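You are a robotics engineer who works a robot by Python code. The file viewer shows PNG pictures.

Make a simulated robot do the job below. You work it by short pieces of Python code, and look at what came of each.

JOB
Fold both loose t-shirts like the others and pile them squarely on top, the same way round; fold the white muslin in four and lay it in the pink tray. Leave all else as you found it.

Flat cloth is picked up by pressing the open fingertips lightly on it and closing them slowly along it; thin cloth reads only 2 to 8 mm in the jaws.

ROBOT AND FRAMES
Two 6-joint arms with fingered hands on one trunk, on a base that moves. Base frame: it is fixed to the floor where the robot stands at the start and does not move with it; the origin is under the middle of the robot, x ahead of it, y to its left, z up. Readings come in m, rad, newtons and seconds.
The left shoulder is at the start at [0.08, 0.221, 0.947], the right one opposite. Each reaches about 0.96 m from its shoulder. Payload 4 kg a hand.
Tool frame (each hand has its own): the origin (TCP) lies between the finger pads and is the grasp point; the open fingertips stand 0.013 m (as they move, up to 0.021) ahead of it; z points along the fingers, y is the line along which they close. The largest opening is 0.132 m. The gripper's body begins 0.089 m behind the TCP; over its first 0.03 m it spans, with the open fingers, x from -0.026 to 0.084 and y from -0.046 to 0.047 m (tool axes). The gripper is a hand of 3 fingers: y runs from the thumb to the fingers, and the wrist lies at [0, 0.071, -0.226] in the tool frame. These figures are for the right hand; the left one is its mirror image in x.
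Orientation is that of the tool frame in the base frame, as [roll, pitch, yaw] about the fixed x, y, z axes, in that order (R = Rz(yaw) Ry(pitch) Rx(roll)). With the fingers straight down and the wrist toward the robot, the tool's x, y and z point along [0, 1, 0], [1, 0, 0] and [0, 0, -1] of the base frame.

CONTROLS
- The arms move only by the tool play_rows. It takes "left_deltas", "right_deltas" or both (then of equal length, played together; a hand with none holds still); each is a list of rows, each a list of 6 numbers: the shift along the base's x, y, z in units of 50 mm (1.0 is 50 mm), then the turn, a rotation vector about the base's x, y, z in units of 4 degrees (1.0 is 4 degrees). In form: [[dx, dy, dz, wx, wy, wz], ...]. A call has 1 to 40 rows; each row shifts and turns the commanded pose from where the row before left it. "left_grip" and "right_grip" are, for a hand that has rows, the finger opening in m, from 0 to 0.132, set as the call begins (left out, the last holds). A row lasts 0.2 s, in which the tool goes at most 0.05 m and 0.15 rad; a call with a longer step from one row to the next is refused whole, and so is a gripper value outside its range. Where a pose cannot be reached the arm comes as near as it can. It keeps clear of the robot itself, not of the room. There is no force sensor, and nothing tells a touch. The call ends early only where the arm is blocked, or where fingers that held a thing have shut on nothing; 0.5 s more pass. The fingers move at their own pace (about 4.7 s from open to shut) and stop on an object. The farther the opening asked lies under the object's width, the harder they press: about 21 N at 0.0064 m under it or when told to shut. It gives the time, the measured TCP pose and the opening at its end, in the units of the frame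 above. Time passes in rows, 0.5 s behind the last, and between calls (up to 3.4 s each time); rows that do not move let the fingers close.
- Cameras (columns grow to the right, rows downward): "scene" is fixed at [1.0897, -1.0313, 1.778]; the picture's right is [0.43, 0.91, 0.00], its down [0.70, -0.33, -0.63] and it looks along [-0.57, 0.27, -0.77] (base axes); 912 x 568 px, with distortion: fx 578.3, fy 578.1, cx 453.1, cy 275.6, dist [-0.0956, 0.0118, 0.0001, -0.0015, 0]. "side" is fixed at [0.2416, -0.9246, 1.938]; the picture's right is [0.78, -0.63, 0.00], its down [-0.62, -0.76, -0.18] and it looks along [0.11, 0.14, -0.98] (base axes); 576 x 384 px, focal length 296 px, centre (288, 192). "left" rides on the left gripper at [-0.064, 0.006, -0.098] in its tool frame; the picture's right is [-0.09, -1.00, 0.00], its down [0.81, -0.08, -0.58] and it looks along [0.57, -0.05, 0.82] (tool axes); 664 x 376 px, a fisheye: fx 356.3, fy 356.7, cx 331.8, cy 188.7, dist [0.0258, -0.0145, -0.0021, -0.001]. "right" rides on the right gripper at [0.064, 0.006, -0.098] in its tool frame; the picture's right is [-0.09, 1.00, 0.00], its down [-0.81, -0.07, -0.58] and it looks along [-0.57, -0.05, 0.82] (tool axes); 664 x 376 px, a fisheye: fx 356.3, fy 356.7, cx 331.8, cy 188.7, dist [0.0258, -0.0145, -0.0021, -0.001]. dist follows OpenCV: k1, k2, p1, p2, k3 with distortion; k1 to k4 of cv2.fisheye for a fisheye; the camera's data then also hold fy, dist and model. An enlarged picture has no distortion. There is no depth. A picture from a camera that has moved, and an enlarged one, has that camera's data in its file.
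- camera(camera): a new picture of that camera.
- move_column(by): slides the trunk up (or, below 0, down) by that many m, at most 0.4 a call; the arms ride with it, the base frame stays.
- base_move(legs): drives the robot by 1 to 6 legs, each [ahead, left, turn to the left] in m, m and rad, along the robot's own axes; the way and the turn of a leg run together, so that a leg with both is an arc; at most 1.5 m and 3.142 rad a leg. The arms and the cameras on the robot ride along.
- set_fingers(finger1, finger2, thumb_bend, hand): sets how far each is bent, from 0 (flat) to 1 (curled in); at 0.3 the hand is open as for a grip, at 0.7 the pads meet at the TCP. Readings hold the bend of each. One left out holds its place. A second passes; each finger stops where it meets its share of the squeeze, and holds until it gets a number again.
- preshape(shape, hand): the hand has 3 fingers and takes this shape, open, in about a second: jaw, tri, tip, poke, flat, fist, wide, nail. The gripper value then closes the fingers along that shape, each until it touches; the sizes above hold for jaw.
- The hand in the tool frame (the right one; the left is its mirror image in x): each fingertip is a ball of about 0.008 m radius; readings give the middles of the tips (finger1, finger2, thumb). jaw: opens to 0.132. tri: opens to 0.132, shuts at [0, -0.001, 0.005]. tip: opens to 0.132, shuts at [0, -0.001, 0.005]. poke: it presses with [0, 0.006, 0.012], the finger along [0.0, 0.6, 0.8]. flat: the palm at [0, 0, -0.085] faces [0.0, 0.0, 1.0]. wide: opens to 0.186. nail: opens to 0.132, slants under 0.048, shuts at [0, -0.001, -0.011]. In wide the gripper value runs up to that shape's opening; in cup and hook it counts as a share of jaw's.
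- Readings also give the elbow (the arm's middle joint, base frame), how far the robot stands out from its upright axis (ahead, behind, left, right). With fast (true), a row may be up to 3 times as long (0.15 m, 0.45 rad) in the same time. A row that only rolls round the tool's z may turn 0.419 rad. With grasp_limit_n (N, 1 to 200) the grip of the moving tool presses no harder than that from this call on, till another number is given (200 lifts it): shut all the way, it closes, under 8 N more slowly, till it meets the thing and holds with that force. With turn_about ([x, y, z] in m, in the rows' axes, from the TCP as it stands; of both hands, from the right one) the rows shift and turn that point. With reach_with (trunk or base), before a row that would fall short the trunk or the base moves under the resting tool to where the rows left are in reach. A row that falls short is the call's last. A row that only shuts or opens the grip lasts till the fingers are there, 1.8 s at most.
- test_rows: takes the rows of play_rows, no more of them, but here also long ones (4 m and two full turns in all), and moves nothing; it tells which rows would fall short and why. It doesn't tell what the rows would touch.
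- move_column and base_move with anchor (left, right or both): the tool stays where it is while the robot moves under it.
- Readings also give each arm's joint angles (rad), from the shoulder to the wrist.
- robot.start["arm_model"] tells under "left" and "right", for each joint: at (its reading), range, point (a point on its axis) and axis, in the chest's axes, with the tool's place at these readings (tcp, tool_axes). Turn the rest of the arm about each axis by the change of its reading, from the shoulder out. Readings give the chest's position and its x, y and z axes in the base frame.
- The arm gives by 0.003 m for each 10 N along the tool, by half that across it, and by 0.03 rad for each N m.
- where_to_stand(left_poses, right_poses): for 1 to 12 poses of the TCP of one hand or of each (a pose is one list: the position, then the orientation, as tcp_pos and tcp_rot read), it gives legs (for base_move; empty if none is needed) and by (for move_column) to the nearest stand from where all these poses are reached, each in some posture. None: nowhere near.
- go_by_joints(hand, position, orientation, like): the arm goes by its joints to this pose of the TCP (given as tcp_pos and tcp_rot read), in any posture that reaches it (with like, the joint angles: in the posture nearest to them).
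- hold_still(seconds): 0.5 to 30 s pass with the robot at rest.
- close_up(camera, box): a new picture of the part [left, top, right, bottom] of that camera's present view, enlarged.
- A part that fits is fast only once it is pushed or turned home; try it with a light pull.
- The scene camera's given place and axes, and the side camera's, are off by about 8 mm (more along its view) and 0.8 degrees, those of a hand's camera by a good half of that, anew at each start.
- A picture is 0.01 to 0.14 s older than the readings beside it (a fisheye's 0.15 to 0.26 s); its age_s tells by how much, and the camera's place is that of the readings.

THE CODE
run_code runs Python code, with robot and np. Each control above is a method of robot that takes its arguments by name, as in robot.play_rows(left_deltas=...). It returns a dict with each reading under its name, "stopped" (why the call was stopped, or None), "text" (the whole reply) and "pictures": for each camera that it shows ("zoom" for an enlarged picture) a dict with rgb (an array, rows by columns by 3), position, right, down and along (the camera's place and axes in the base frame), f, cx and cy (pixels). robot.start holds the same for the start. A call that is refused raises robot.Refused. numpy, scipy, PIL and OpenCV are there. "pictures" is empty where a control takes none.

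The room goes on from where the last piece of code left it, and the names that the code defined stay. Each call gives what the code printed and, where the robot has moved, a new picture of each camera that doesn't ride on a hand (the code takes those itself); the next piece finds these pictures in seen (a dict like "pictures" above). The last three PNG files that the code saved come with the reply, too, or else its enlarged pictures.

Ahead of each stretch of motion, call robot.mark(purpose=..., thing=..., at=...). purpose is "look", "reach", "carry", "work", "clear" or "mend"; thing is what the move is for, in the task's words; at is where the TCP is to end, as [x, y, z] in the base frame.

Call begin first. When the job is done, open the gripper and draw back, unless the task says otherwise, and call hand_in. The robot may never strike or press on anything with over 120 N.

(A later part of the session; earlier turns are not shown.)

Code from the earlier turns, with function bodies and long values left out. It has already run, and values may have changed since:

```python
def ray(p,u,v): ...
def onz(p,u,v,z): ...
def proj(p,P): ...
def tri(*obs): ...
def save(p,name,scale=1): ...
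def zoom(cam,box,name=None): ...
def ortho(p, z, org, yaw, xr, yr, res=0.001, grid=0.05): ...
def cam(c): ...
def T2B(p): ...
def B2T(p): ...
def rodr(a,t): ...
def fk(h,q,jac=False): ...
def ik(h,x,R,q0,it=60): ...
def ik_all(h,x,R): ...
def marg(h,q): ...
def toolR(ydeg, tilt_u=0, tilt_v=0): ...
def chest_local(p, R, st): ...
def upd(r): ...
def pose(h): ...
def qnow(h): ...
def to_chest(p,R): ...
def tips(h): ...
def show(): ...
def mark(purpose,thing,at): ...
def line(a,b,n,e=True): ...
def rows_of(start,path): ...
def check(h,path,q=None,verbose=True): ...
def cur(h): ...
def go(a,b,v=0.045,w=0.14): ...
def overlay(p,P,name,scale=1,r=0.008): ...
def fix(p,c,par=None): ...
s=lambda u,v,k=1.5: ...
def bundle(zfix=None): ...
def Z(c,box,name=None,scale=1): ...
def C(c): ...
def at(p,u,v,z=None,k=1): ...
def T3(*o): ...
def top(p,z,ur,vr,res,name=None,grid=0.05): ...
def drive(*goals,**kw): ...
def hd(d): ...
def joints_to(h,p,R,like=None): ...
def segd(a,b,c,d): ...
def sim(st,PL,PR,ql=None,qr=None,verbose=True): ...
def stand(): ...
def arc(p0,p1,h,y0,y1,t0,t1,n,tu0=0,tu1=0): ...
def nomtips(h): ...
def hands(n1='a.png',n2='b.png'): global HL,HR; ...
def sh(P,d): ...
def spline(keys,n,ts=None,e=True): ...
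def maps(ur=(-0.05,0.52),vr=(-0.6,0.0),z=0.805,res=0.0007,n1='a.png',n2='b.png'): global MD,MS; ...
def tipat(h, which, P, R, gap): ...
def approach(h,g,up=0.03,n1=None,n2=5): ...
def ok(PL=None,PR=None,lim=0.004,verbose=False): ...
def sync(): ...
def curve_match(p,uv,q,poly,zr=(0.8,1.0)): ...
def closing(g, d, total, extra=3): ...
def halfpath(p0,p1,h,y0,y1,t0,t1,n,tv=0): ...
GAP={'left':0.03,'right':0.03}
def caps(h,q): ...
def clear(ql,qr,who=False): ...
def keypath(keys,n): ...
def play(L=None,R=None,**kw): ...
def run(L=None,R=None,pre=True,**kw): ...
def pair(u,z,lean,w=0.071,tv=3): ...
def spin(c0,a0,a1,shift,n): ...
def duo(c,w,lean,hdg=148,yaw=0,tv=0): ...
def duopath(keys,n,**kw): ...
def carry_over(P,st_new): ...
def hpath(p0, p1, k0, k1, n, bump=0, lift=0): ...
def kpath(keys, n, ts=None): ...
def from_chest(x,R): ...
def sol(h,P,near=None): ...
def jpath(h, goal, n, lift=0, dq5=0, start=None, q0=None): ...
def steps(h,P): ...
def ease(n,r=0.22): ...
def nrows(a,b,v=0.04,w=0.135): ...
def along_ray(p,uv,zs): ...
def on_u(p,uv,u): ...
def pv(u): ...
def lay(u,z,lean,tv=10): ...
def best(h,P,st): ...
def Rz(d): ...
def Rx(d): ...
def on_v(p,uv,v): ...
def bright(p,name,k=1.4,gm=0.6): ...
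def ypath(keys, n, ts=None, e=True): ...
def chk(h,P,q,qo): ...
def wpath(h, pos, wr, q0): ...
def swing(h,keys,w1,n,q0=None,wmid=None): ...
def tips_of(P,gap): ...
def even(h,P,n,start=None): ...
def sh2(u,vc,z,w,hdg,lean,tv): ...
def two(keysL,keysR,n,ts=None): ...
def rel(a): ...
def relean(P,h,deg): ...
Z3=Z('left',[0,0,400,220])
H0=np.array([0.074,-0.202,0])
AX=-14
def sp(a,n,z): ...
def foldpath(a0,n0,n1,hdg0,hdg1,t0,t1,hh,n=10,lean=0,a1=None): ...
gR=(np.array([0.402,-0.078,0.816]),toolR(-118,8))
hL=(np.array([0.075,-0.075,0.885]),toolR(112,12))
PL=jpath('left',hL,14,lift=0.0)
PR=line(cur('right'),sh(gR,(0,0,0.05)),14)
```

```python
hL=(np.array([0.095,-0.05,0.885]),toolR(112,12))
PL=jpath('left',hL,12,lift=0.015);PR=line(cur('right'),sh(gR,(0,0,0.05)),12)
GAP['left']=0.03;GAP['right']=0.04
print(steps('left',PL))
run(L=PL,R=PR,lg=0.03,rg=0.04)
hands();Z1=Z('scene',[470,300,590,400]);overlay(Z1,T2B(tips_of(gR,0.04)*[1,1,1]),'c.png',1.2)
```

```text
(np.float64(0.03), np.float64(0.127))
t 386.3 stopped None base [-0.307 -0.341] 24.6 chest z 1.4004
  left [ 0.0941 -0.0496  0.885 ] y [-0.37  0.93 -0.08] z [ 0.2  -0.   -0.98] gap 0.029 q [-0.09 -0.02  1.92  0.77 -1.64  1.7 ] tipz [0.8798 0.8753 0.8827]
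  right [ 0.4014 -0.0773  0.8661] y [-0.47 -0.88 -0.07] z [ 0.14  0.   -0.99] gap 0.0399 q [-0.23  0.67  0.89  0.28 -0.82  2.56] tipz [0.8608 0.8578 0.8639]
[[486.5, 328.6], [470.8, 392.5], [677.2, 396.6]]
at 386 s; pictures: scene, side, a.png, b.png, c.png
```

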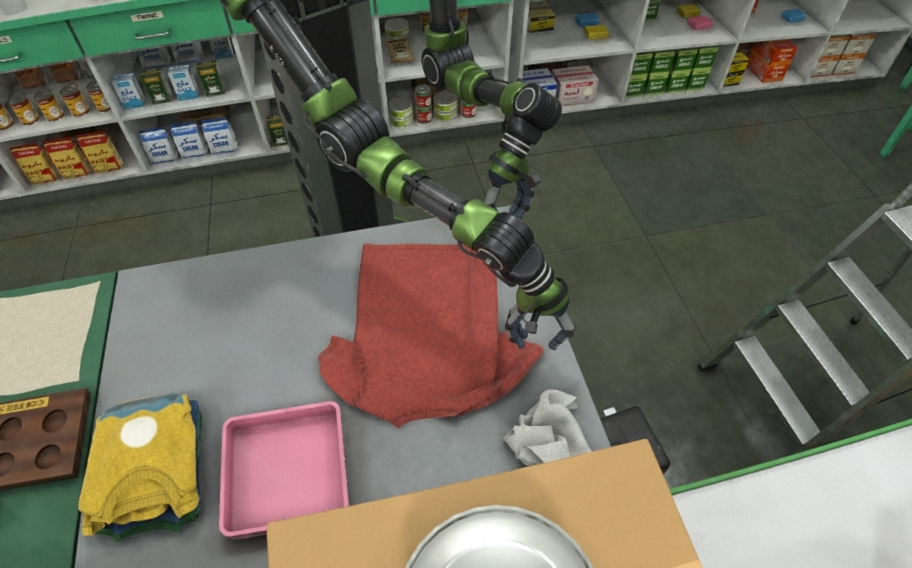

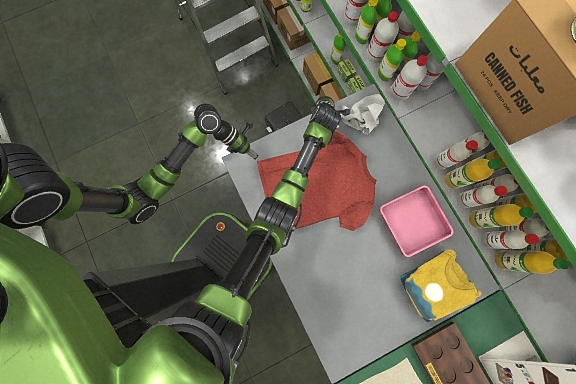

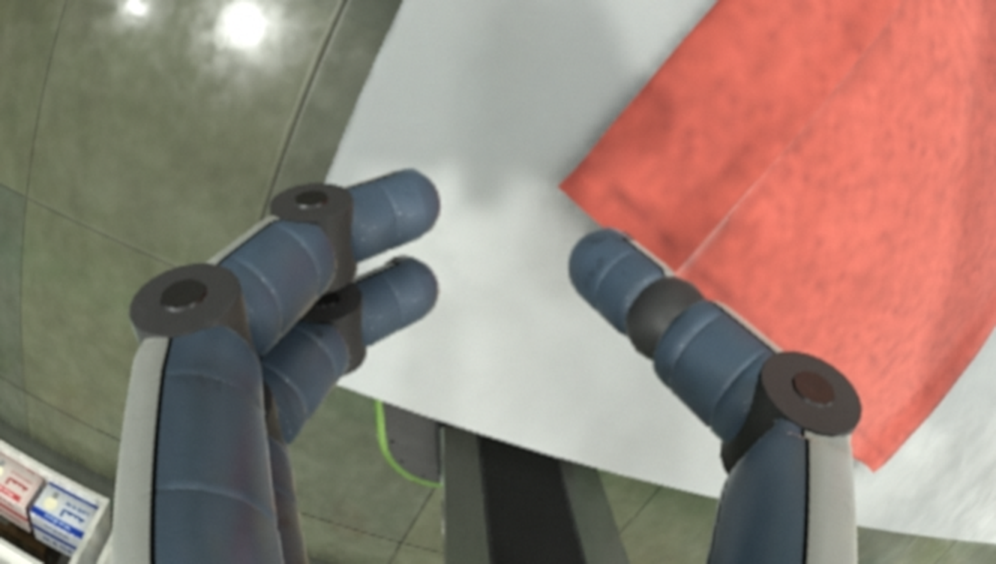

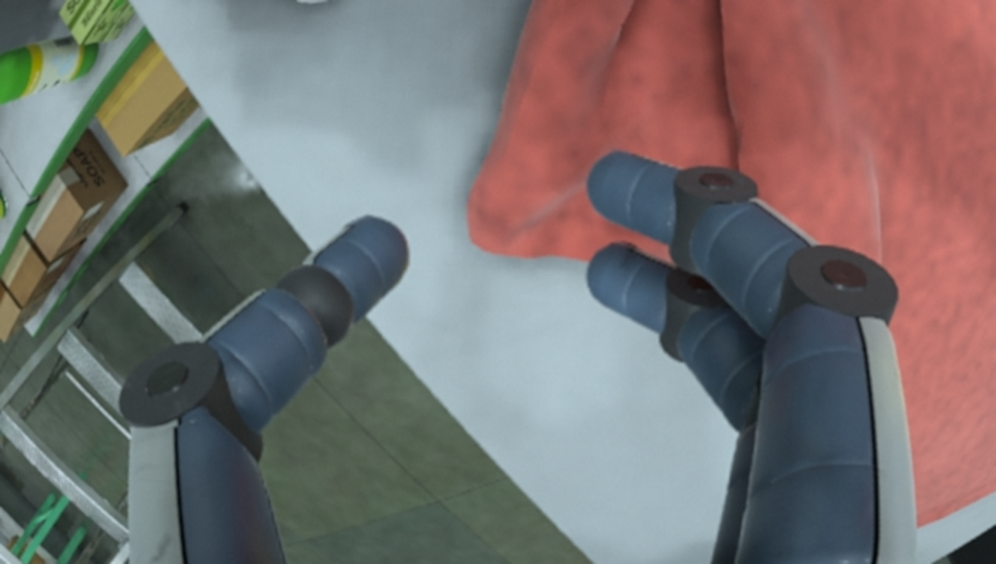

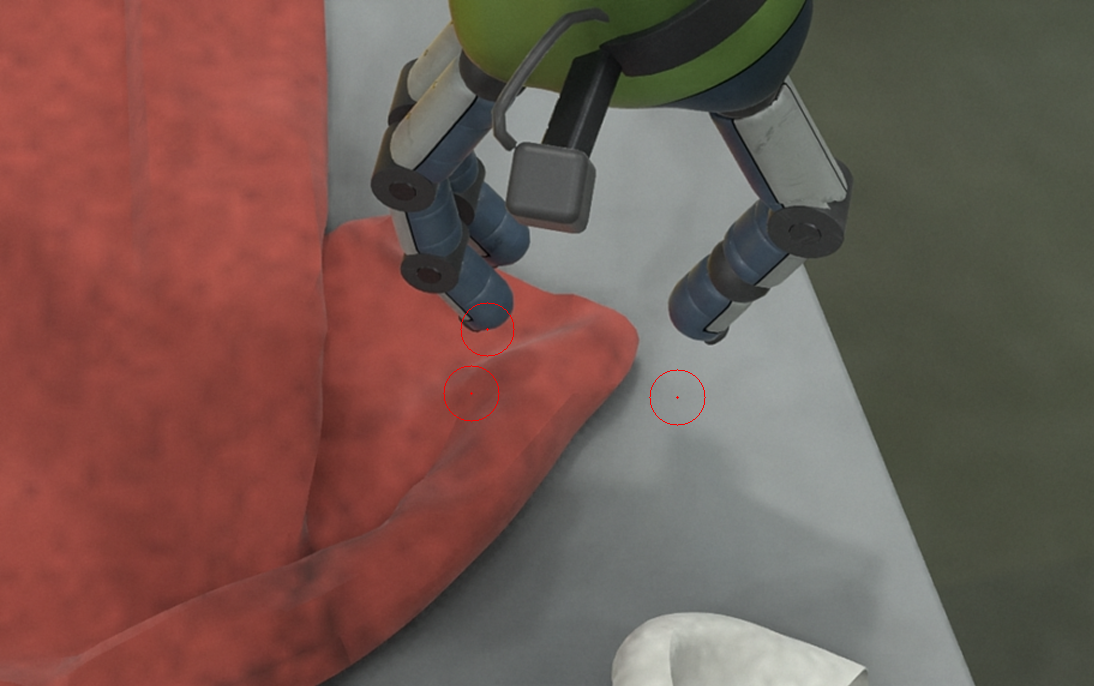

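```python
gR=(np.array([0.403,-0.087,0.8165]),toolR(-118,8))
run(R=line(cur('right'),gR,5),quiet=True)
run(R=[gR]*8,rg=0.0,pre=False);GAP['right']=0
HR=C('right');save(HR,'a.png',1.2)
up=(np.array([0.405,-0.078,0.935]),toolR(-112,12))
mark('work','red t-shirt',up[0])
run(R=spline([gR,(np.array([0.405,-0.075,0.86]),toolR(-116,9)),up],9))
Z1=Z('scene',[340,200,600,440],'b.png',1.3);HL=C('left');save(HL,'c.png',1.3)
```

```text
t 391.8 stopped None base [-0.307 -0.341] 24.6 chest z 1.4004
  left [ 0.0946 -0.0499  0.8853] y [-0.37  0.93 -0.08] z [ 0.2  -0.   -0.98] gap 0.029 q [-0.09 -0.01  1.92  0.77 -1.64  1.7 ] tipz [0.8801 0.8756 0.883 ]
  right [ 0.403  -0.0862  0.8173] y [-0.47 -0.88 -0.07] z [ 0.14  0.   -0.99] gap 0.0 q [-0.21  0.7   0.69  0.35 -0.66  2.47] tipz [0.8121 0.8104 0.8133]
t 394.9 stopped None base [-0.307 -0.341] 24.6 chest z 1.4004
  left [ 0.0948 -0.0498  0.8853] y [-0.37  0.93 -0.08] z [ 0.2  -0.   -0.98] gap 0.029 q [-0.09 -0.01  1.92  0.77 -1.64  1.7 ] tipz [0.8801 0.8756 0.883 ]
  right [ 0.4038 -0.0776  0.9353] y [-0.37 -0.93 -0.08] z [ 0.2   0.   -0.98] gap 0.0 q [-0.23  0.64  1.13  0.27 -1.02  2.5 ] tipz [0.931  0.9276 0.9319]
at 396 s; pictures: scene, side, a.png, b.png, c.png
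```

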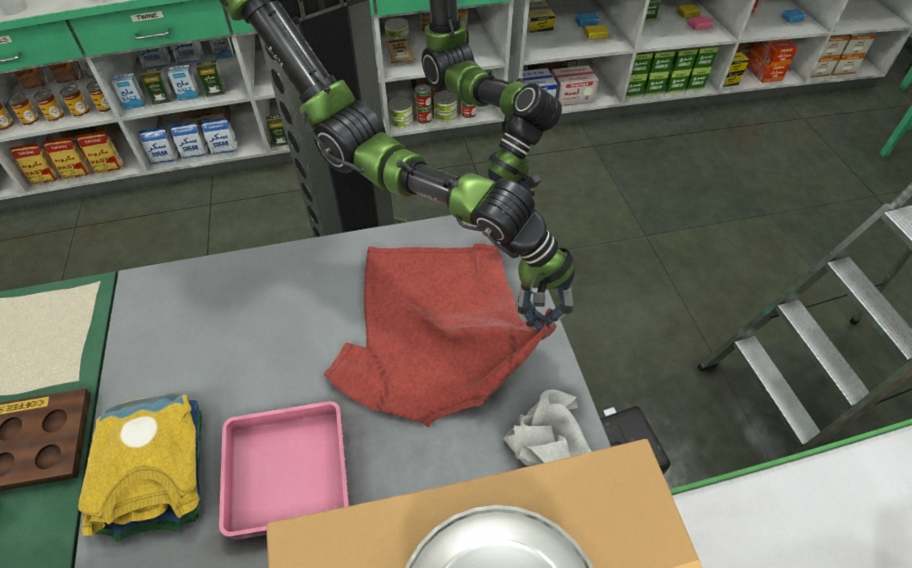

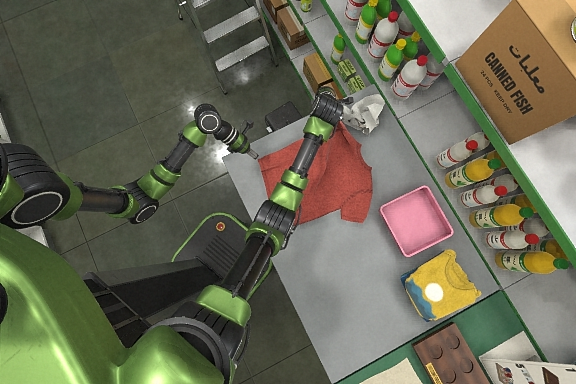

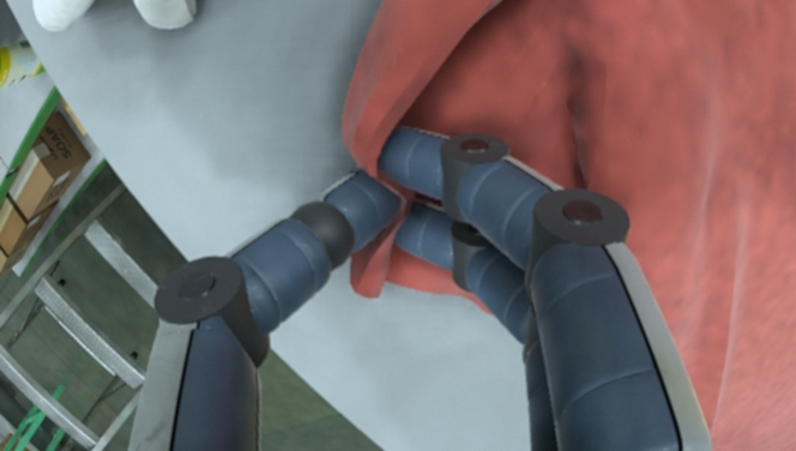

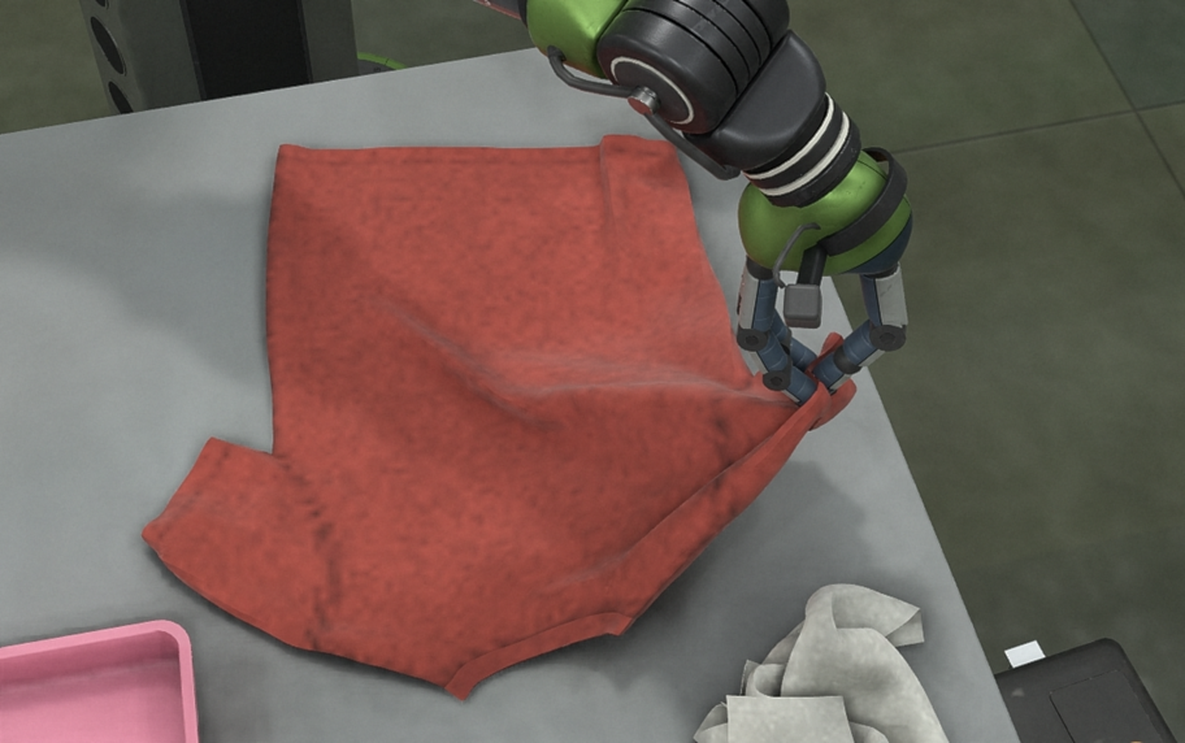

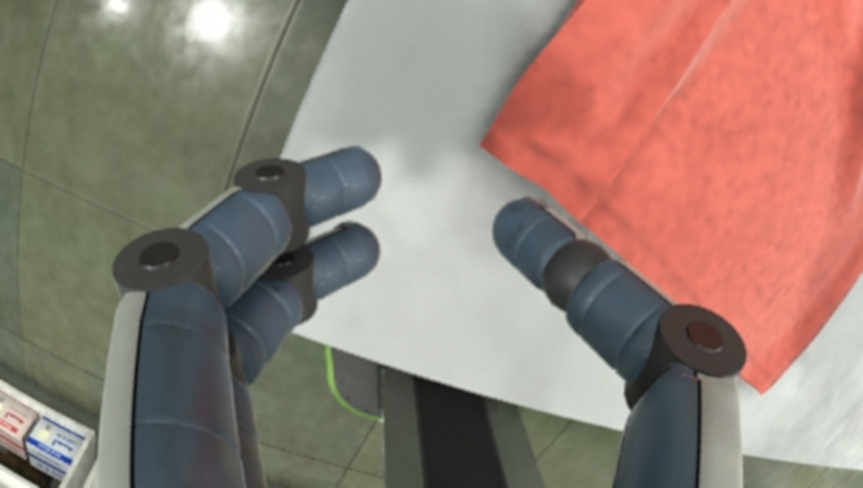

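```python
maps(ur=(-0.03,0.56),vr=(-0.58,0.02),z=0.805,res=0.0006)
HR=C('right');save(HR,'c.png',1.5)
```

```text
at 402 s; pictures: a.png, b.png, c.png
```

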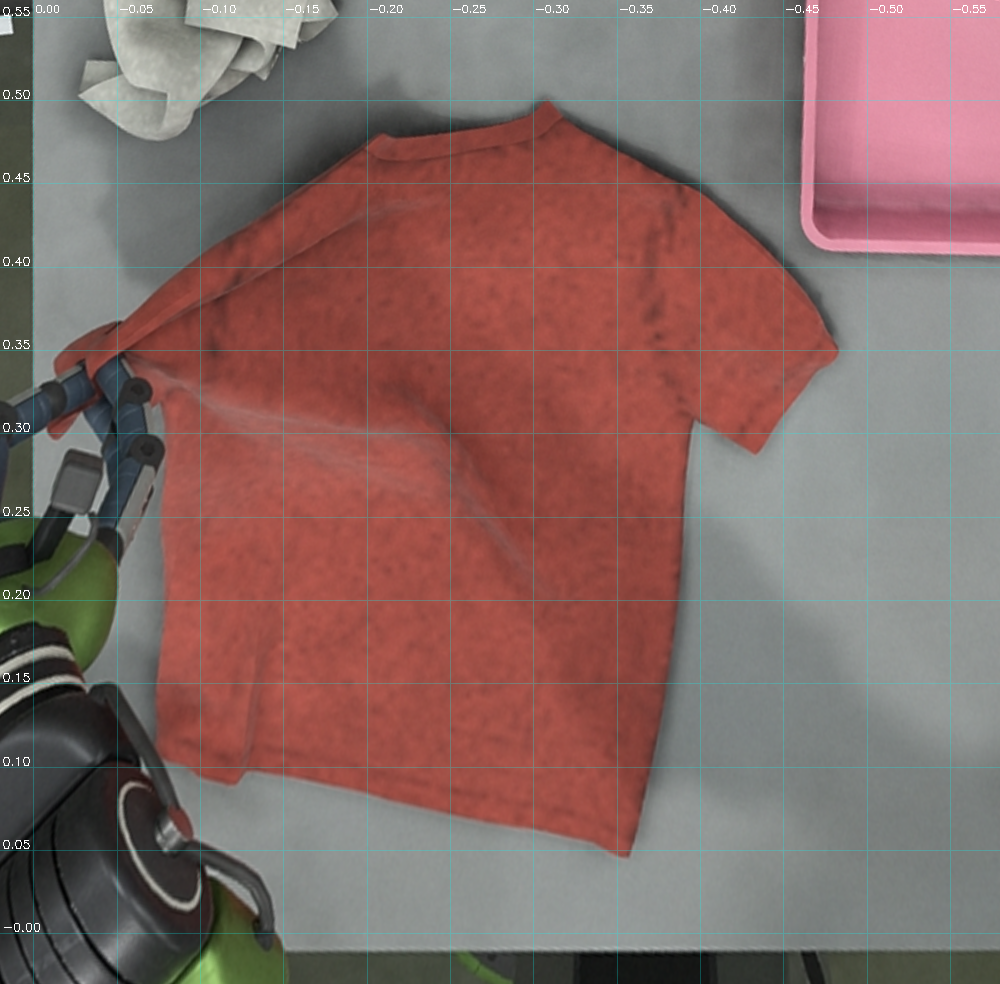

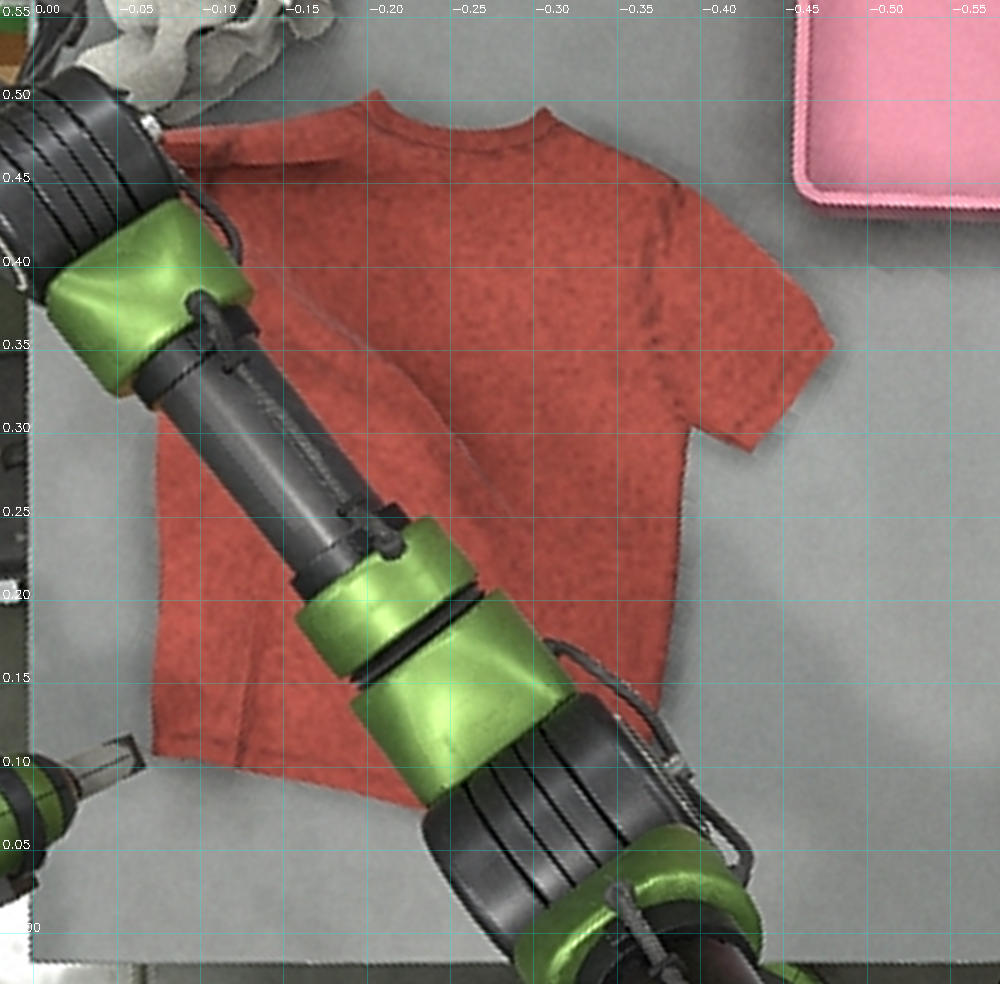

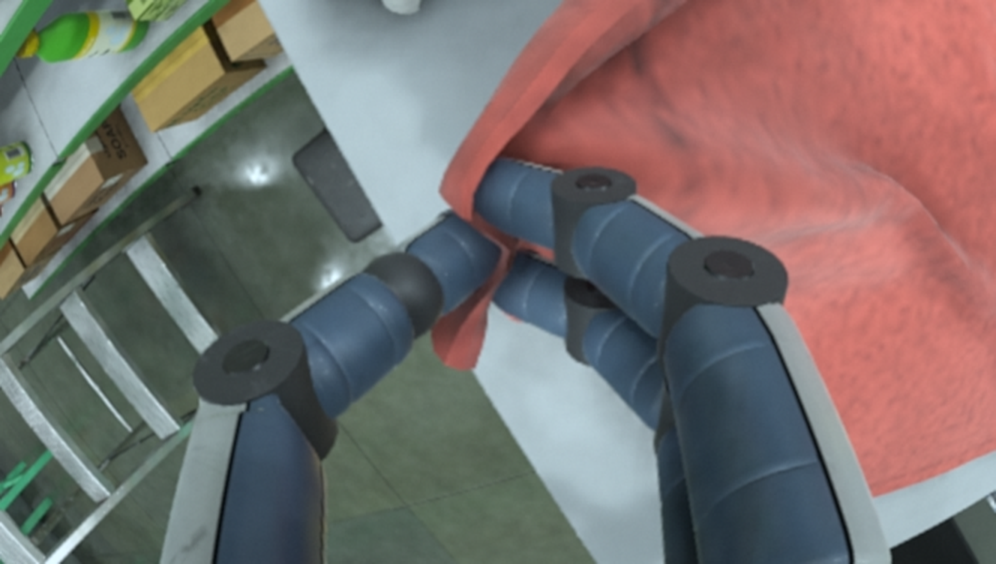

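```python
gL=(np.array([0.119,-0.163,0.8148]),toolR(156,0))
a=cur('left')
PL=even('left',spline([a,(np.array([0.112,-0.14,0.865]),line(a,gL,5,False)[3][1]),sh(gL,(0,0,0.022))],40,e=False),9)+line(sh(gL,(0,0,0.022)),gL,4)
print(steps('left',PL),ok(PL,None,verbose=True))
Z1=Z('side',[230,130,310,200]);overlay(Z1,T2B(tips_of(gL,0.03)-[0,0,0.005]),'a.png',1.5)
Z2=Z('scene',[430,220,530,290]);overlay(Z2,T2B(tips_of(gL,0.03)-[0,0,0.005]),'b.png',1.0)
```

```text
left [-0.5  -0.03  1.72  0.25 -1.6   1.75] [-0.11  0.    1.92  0.75 -1.07  2.76]
clear 0.08
(np.float64(0.019), np.float64(0.112)) True
[[384.5, 374.5], [386.4, 423.4], [483.6, 393.2]]
[[345.5, 241.7], [260.1, 228.8], [269.8, 361.6]]
at 406 s; pictures: a.png, b.png
```

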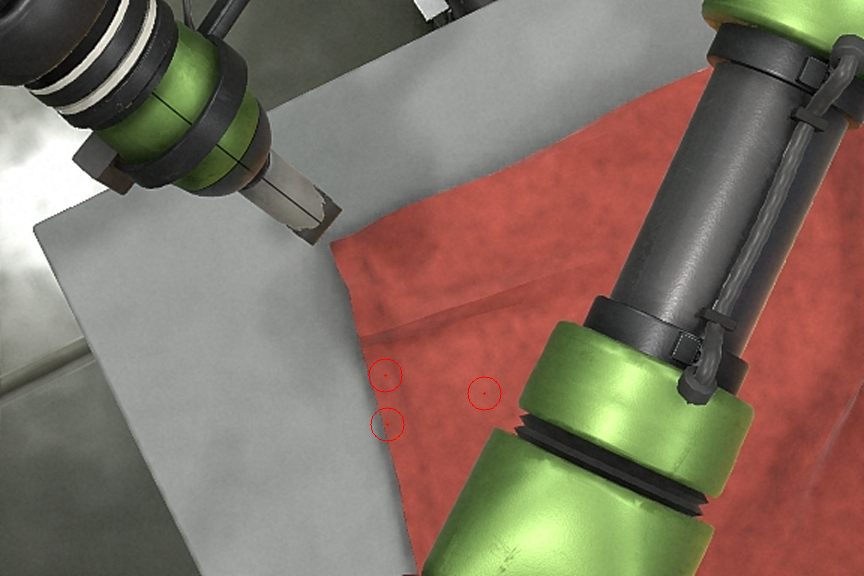

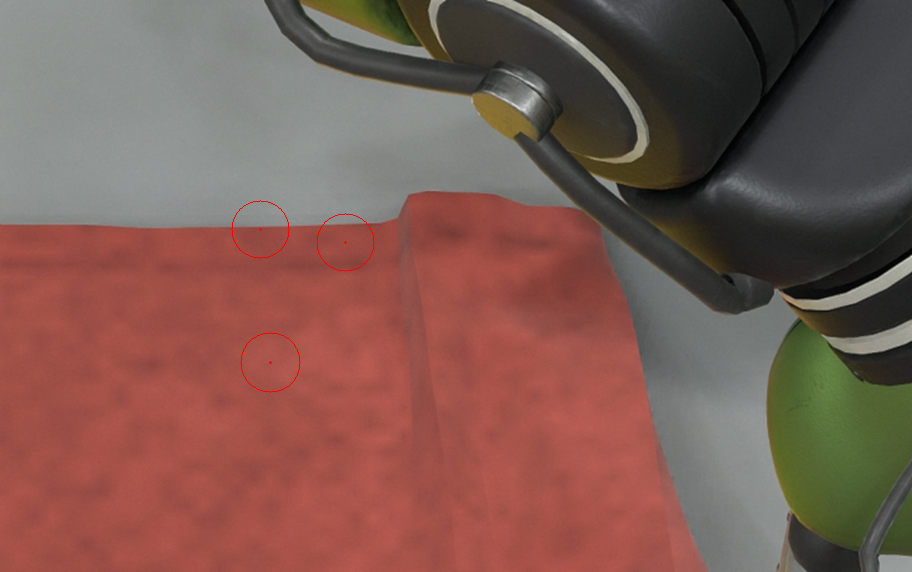

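```python
Z3=Z('left',[350,20,520,190]);bright(Z3,'a.png',1.4,1.6)
Z4=Z('scene',[462,232,506,262],'b.png',1.3)
Z5=Z('scene',[355,232,399,262],'c.png',1.3)
```

```text
at 411 s; pictures: a.png, b.png, c.png
```

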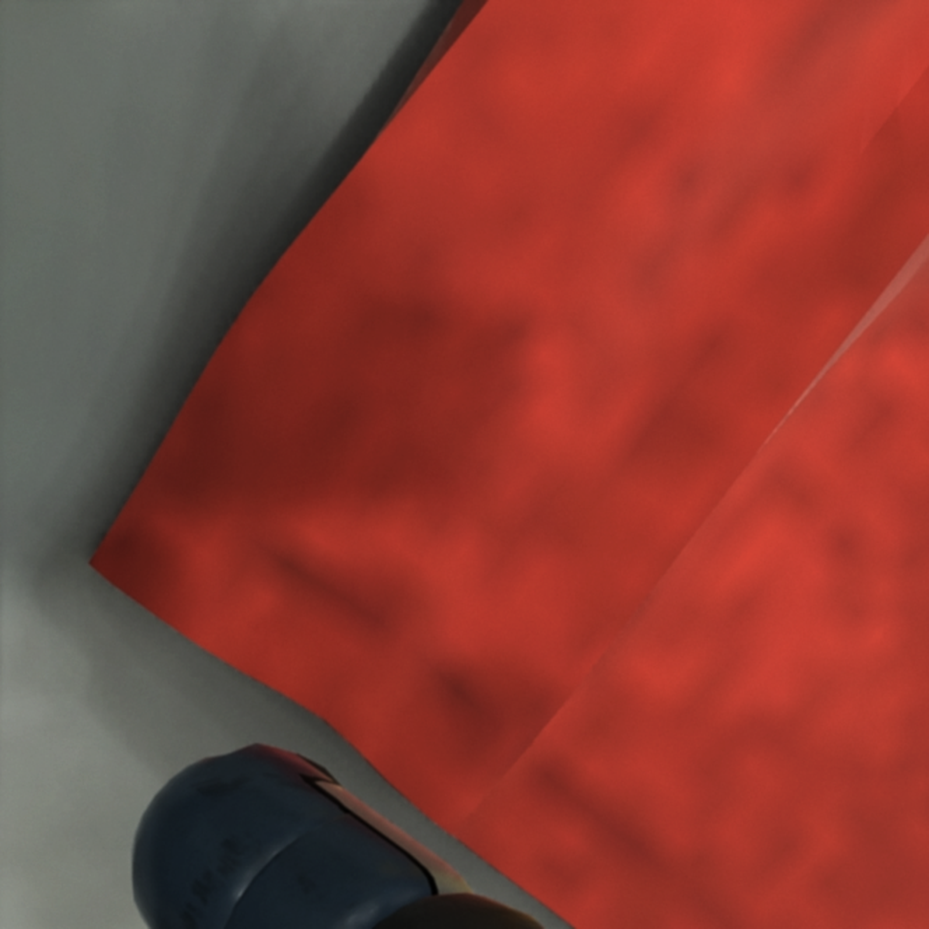

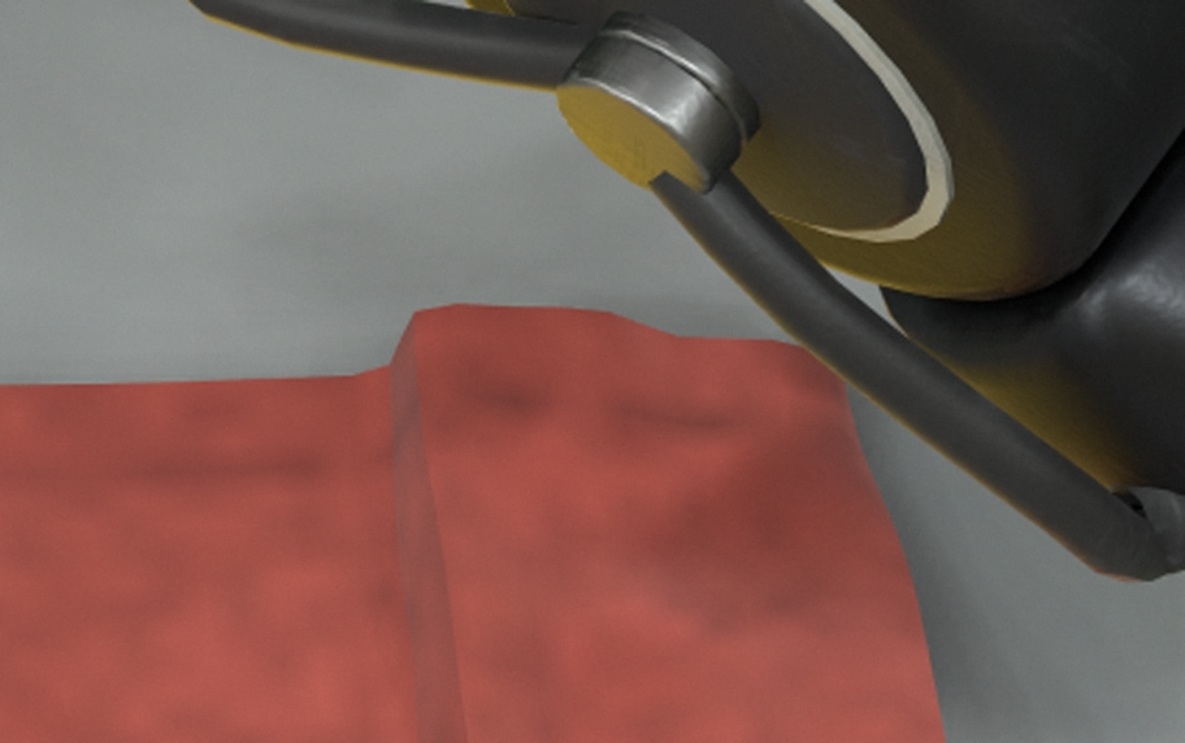

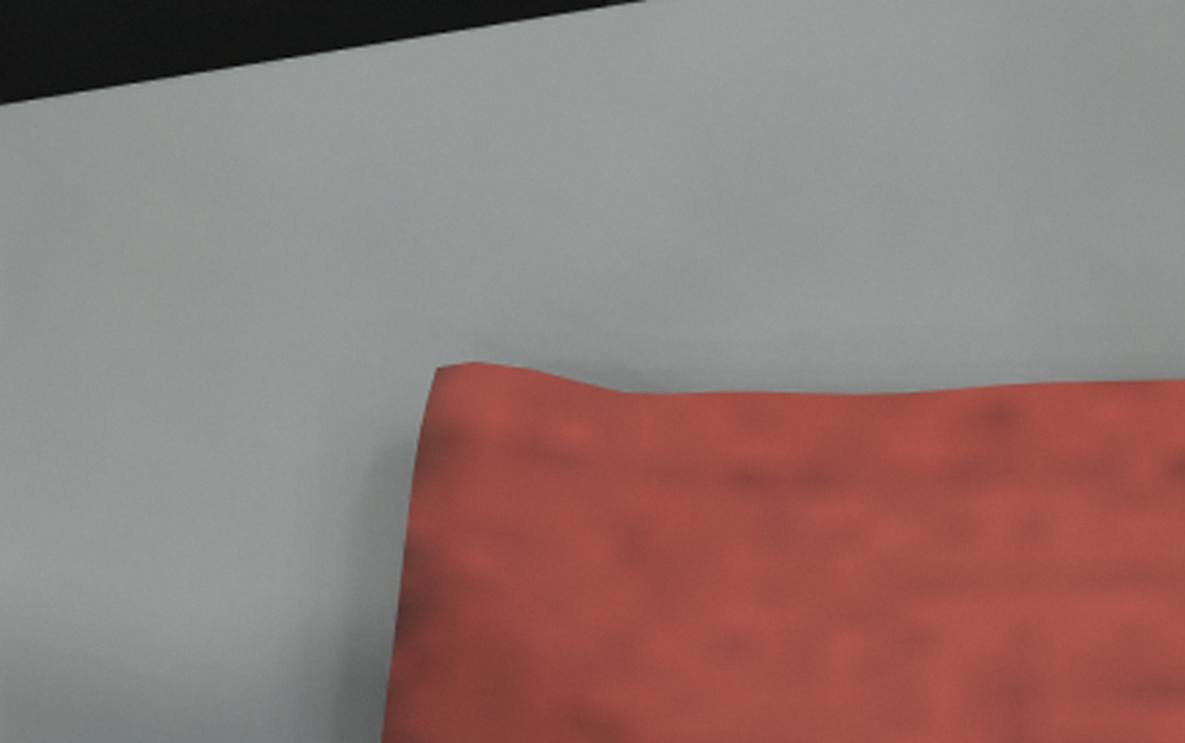

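```python
gL=(np.array([0.1215,-0.165,0.8148]),toolR(157,0))
a=cur('left')
PL=even('left',spline([a,(np.array([0.112,-0.14,0.865]),line(a,gL,5,False)[3][1]),sh(gL,(0,0,0.022))],40,e=False),9)+line(sh(gL,(0,0,0.022)),gL,4)
mark('reach','red t-shirt',gL[0])
run(L=PL,quiet=True)
run(L=closing(gL,hd(157-180),0.0150),lg=0.0,pre=False);GAP['left']=0
HL=C('left');save(HL,'a.png',1.2)
a=cur('left');b=cur('right')
PL=ypath([(*a[0],0,0,157,0),(0.134,-0.174,0.855,0,-10,157,2),(0.130,-0.178,0.905,0,-25,157,4)],9)
PR=line(b,(np.array([0.43,-0.078,0.93]),toolR(-110,12)),9)
mark('work','red t-shirt',PL[-1][0])
run(L=PL,R=PR)
Z1=Z('scene',[340,180,600,440],'b.png',1.3);HL=C('left');save(HL,'c.png',1.3)
```

```text
t 416.7 stopped None base [-0.307 -0.341] 24.6 chest z 1.4004
  left [ 0.1356 -0.1706  0.8169] y [-0.92  0.39 -0.  ] z [ 0.  0. -1.] gap 0.0 q [-0.52  0.04  1.69  0.23 -1.06  2.78] tipz [0.8113 0.8113 0.8128]
  right [ 0.4039 -0.0777  0.9354] y [-0.37 -0.93 -0.08] z [ 0.2   0.   -0.98] gap 0.0 q [-0.23  0.64  1.13  0.27 -1.01  2.5 ] tipz [0.9311 0.9278 0.9321]
t 419.7 stopped None base [-0.307 -0.341] 24.6 chest z 1.4004
  left [ 0.1293 -0.1779  0.9054] y [-0.92  0.33 -0.22] z [ 0.07 -0.42 -0.9 ] gap 0.0 q [-0.3   0.    1.88  0.72 -1.19  2.74] tipz [0.8952 0.9048 0.9043]
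  right [ 0.4285 -0.0774  0.93  ] y [-0.33 -0.94 -0.07] z [ 0.21 -0.   -0.98] gap 0.0 q [-0.2   0.71  0.99  0.33 -0.97  2.4 ] tipz [0.9258 0.9223 0.9266]
at 420 s; pictures: scene, side, a.png, b.png, c.png
```

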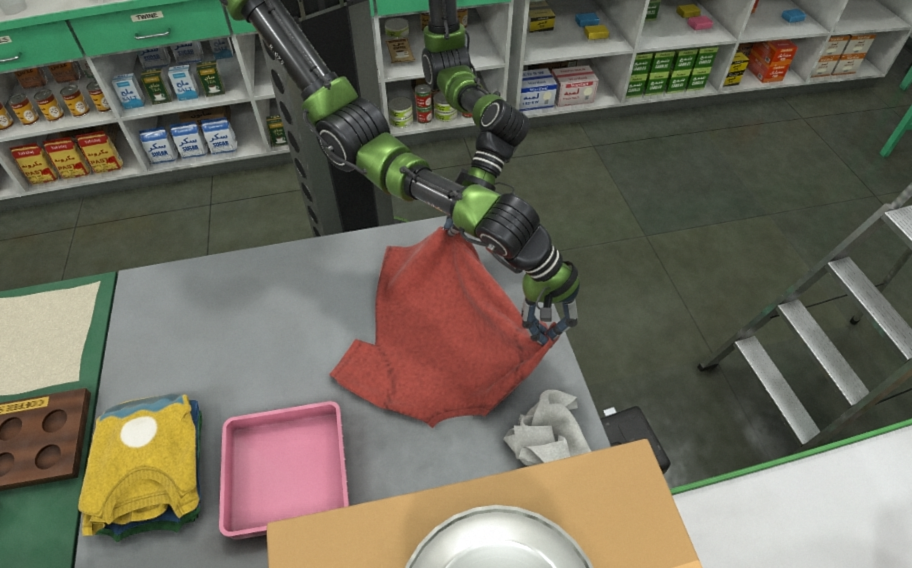

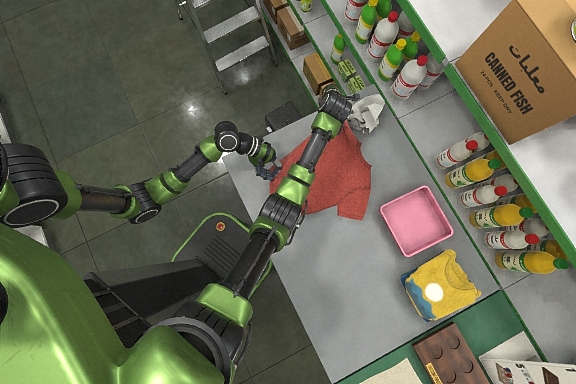

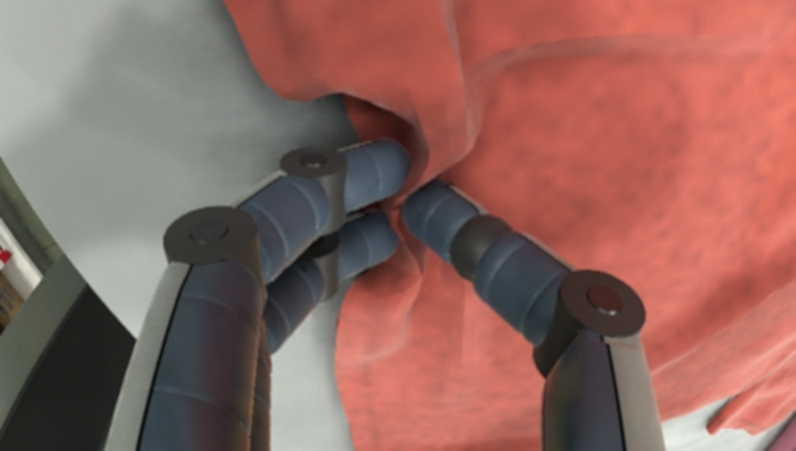

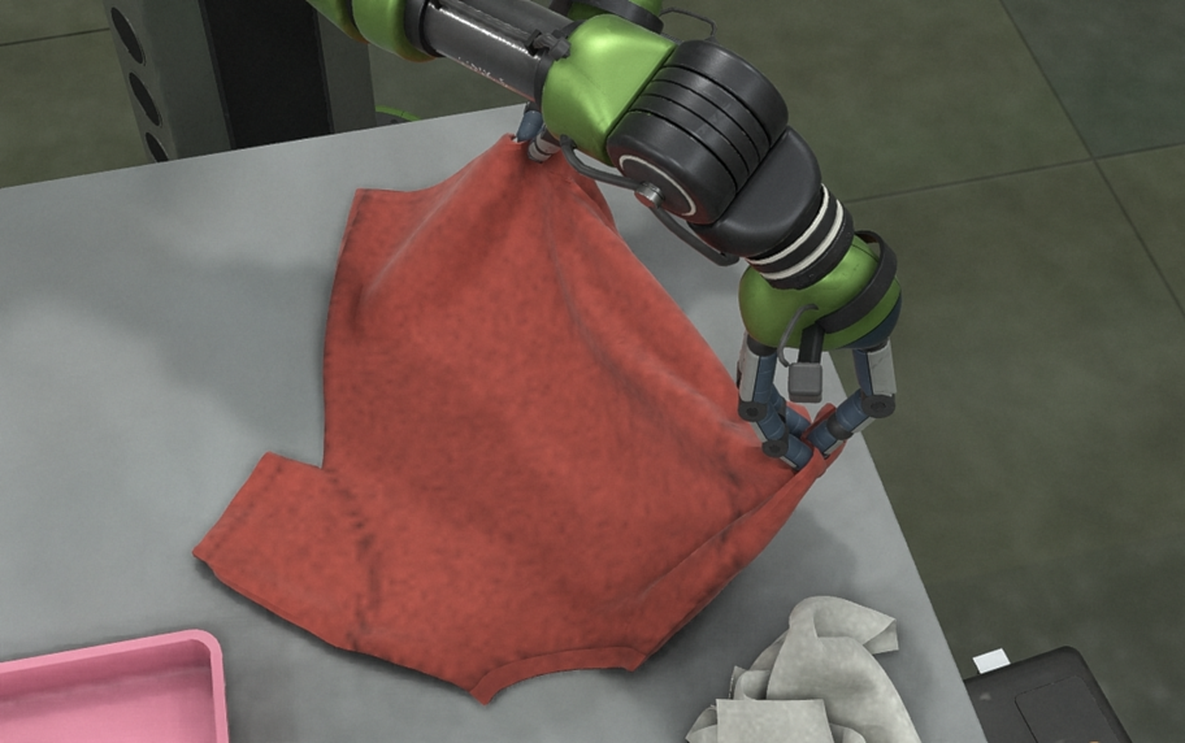

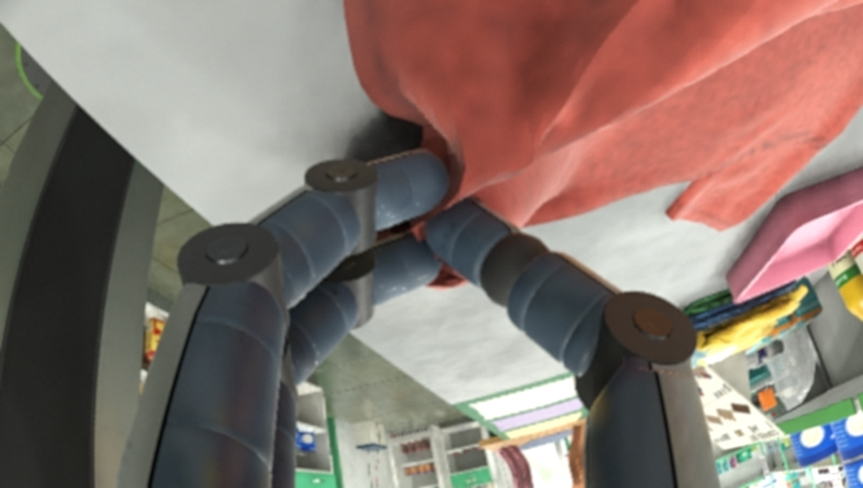

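```python
Z1=Z('scene',[420,215,540,320],'a.png',1.3);Z2=Z('side',[235,125,335,215],'b.png',1.6);HR=C('right');Z3=Z('left',[150,0,450,120]);save(np.concatenate([HR['rgb'],Z3['rgb']],0),'c.png',1.2)
```

```text
at 420 s; pictures: a.png, b.png, c.png
```

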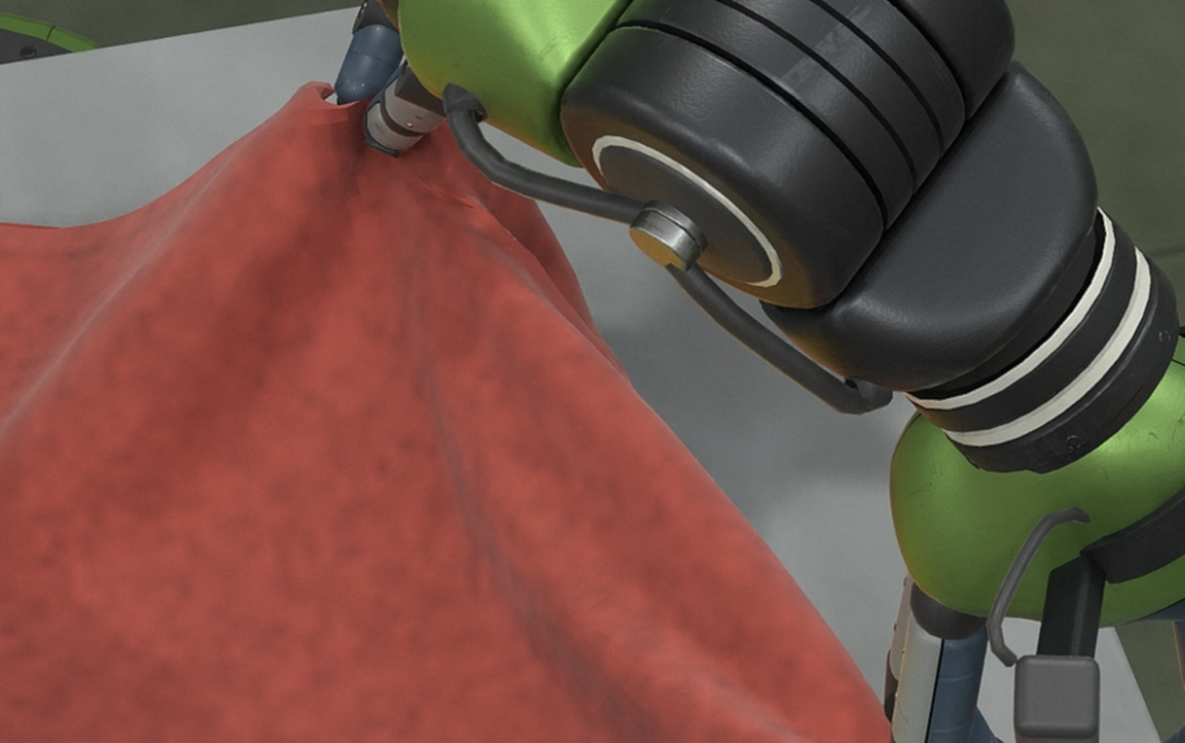

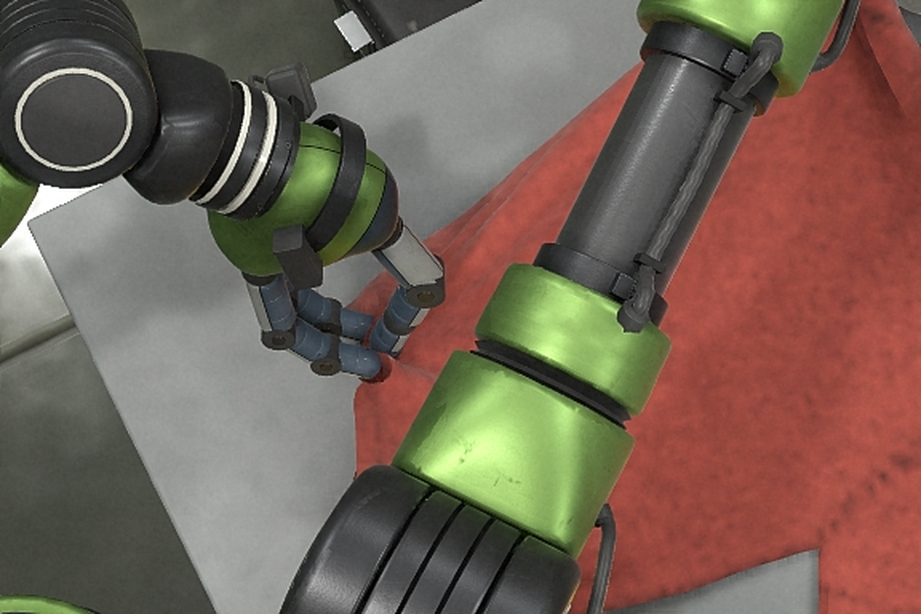

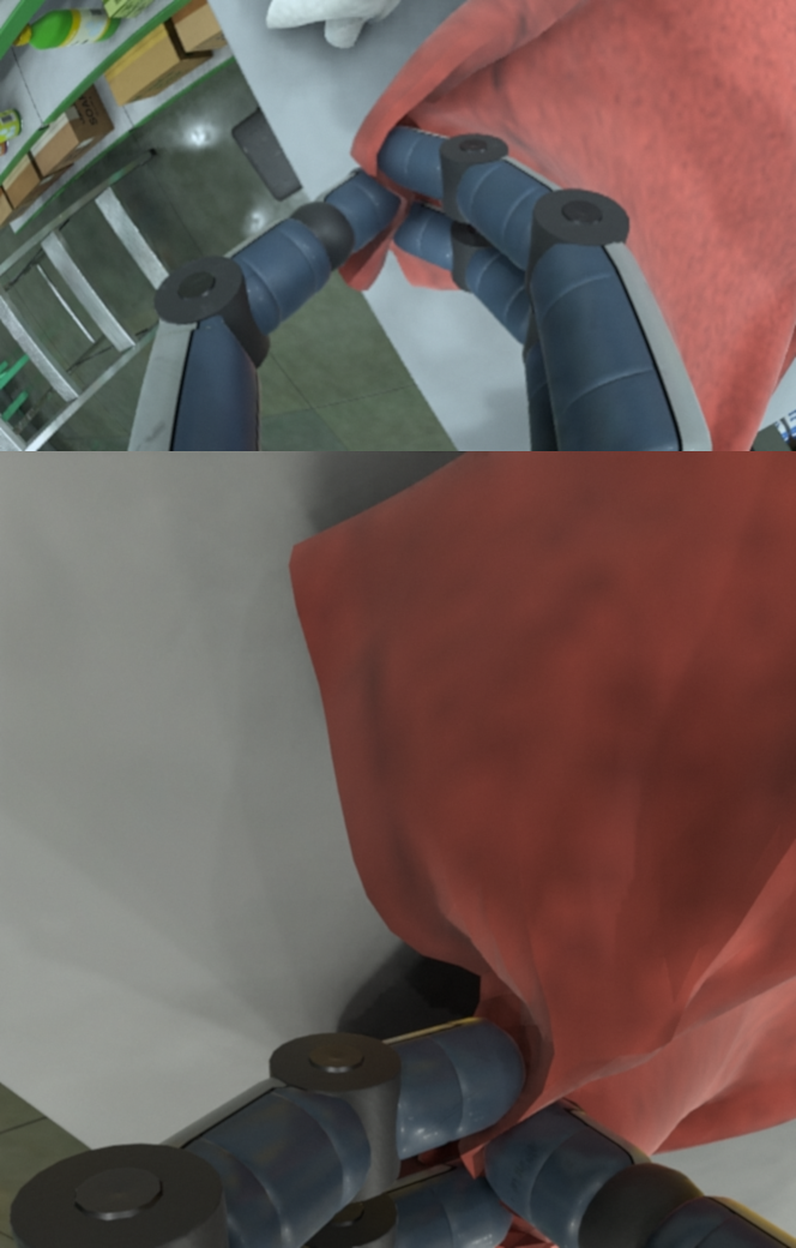

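```python
uv=s(292,548-451,1.2)
for p in along_ray(Z3,uv,[0.805,0.82,0.84,0.86,0.88]): print(p,round(np.linalg.norm(np.array(p)-pose('left')[0]),3),np.round(proj(Z2,T2B([p]))*1.6,0),np.round(proj(Z1,T2B([p]))*1.3,0))
Z4=Z('left',[100,0,400,60]);bright(Z4,'a.png',1.4,0.7)
Z5=Z('side',[255,150,290,180],'b.png',1.6)
```

```text
[0.123, -0.134, 0.805] 0.11 [[344. 316.]] [[538. 287.]]
[0.125, -0.129, 0.82] 0.098 [[341. 301.]] [[556. 258.]]
[0.127, -0.122, 0.84] 0.086 [[336. 279.]] [[582. 217.]]
[0.129, -0.116, 0.86] 0.077 [[332. 259.]] [[604. 175.]]
[0.132, -0.109, 0.88] 0.073 [[328. 235.]] [[632. 133.]]
at 420 s; pictures: a.png, b.png
```

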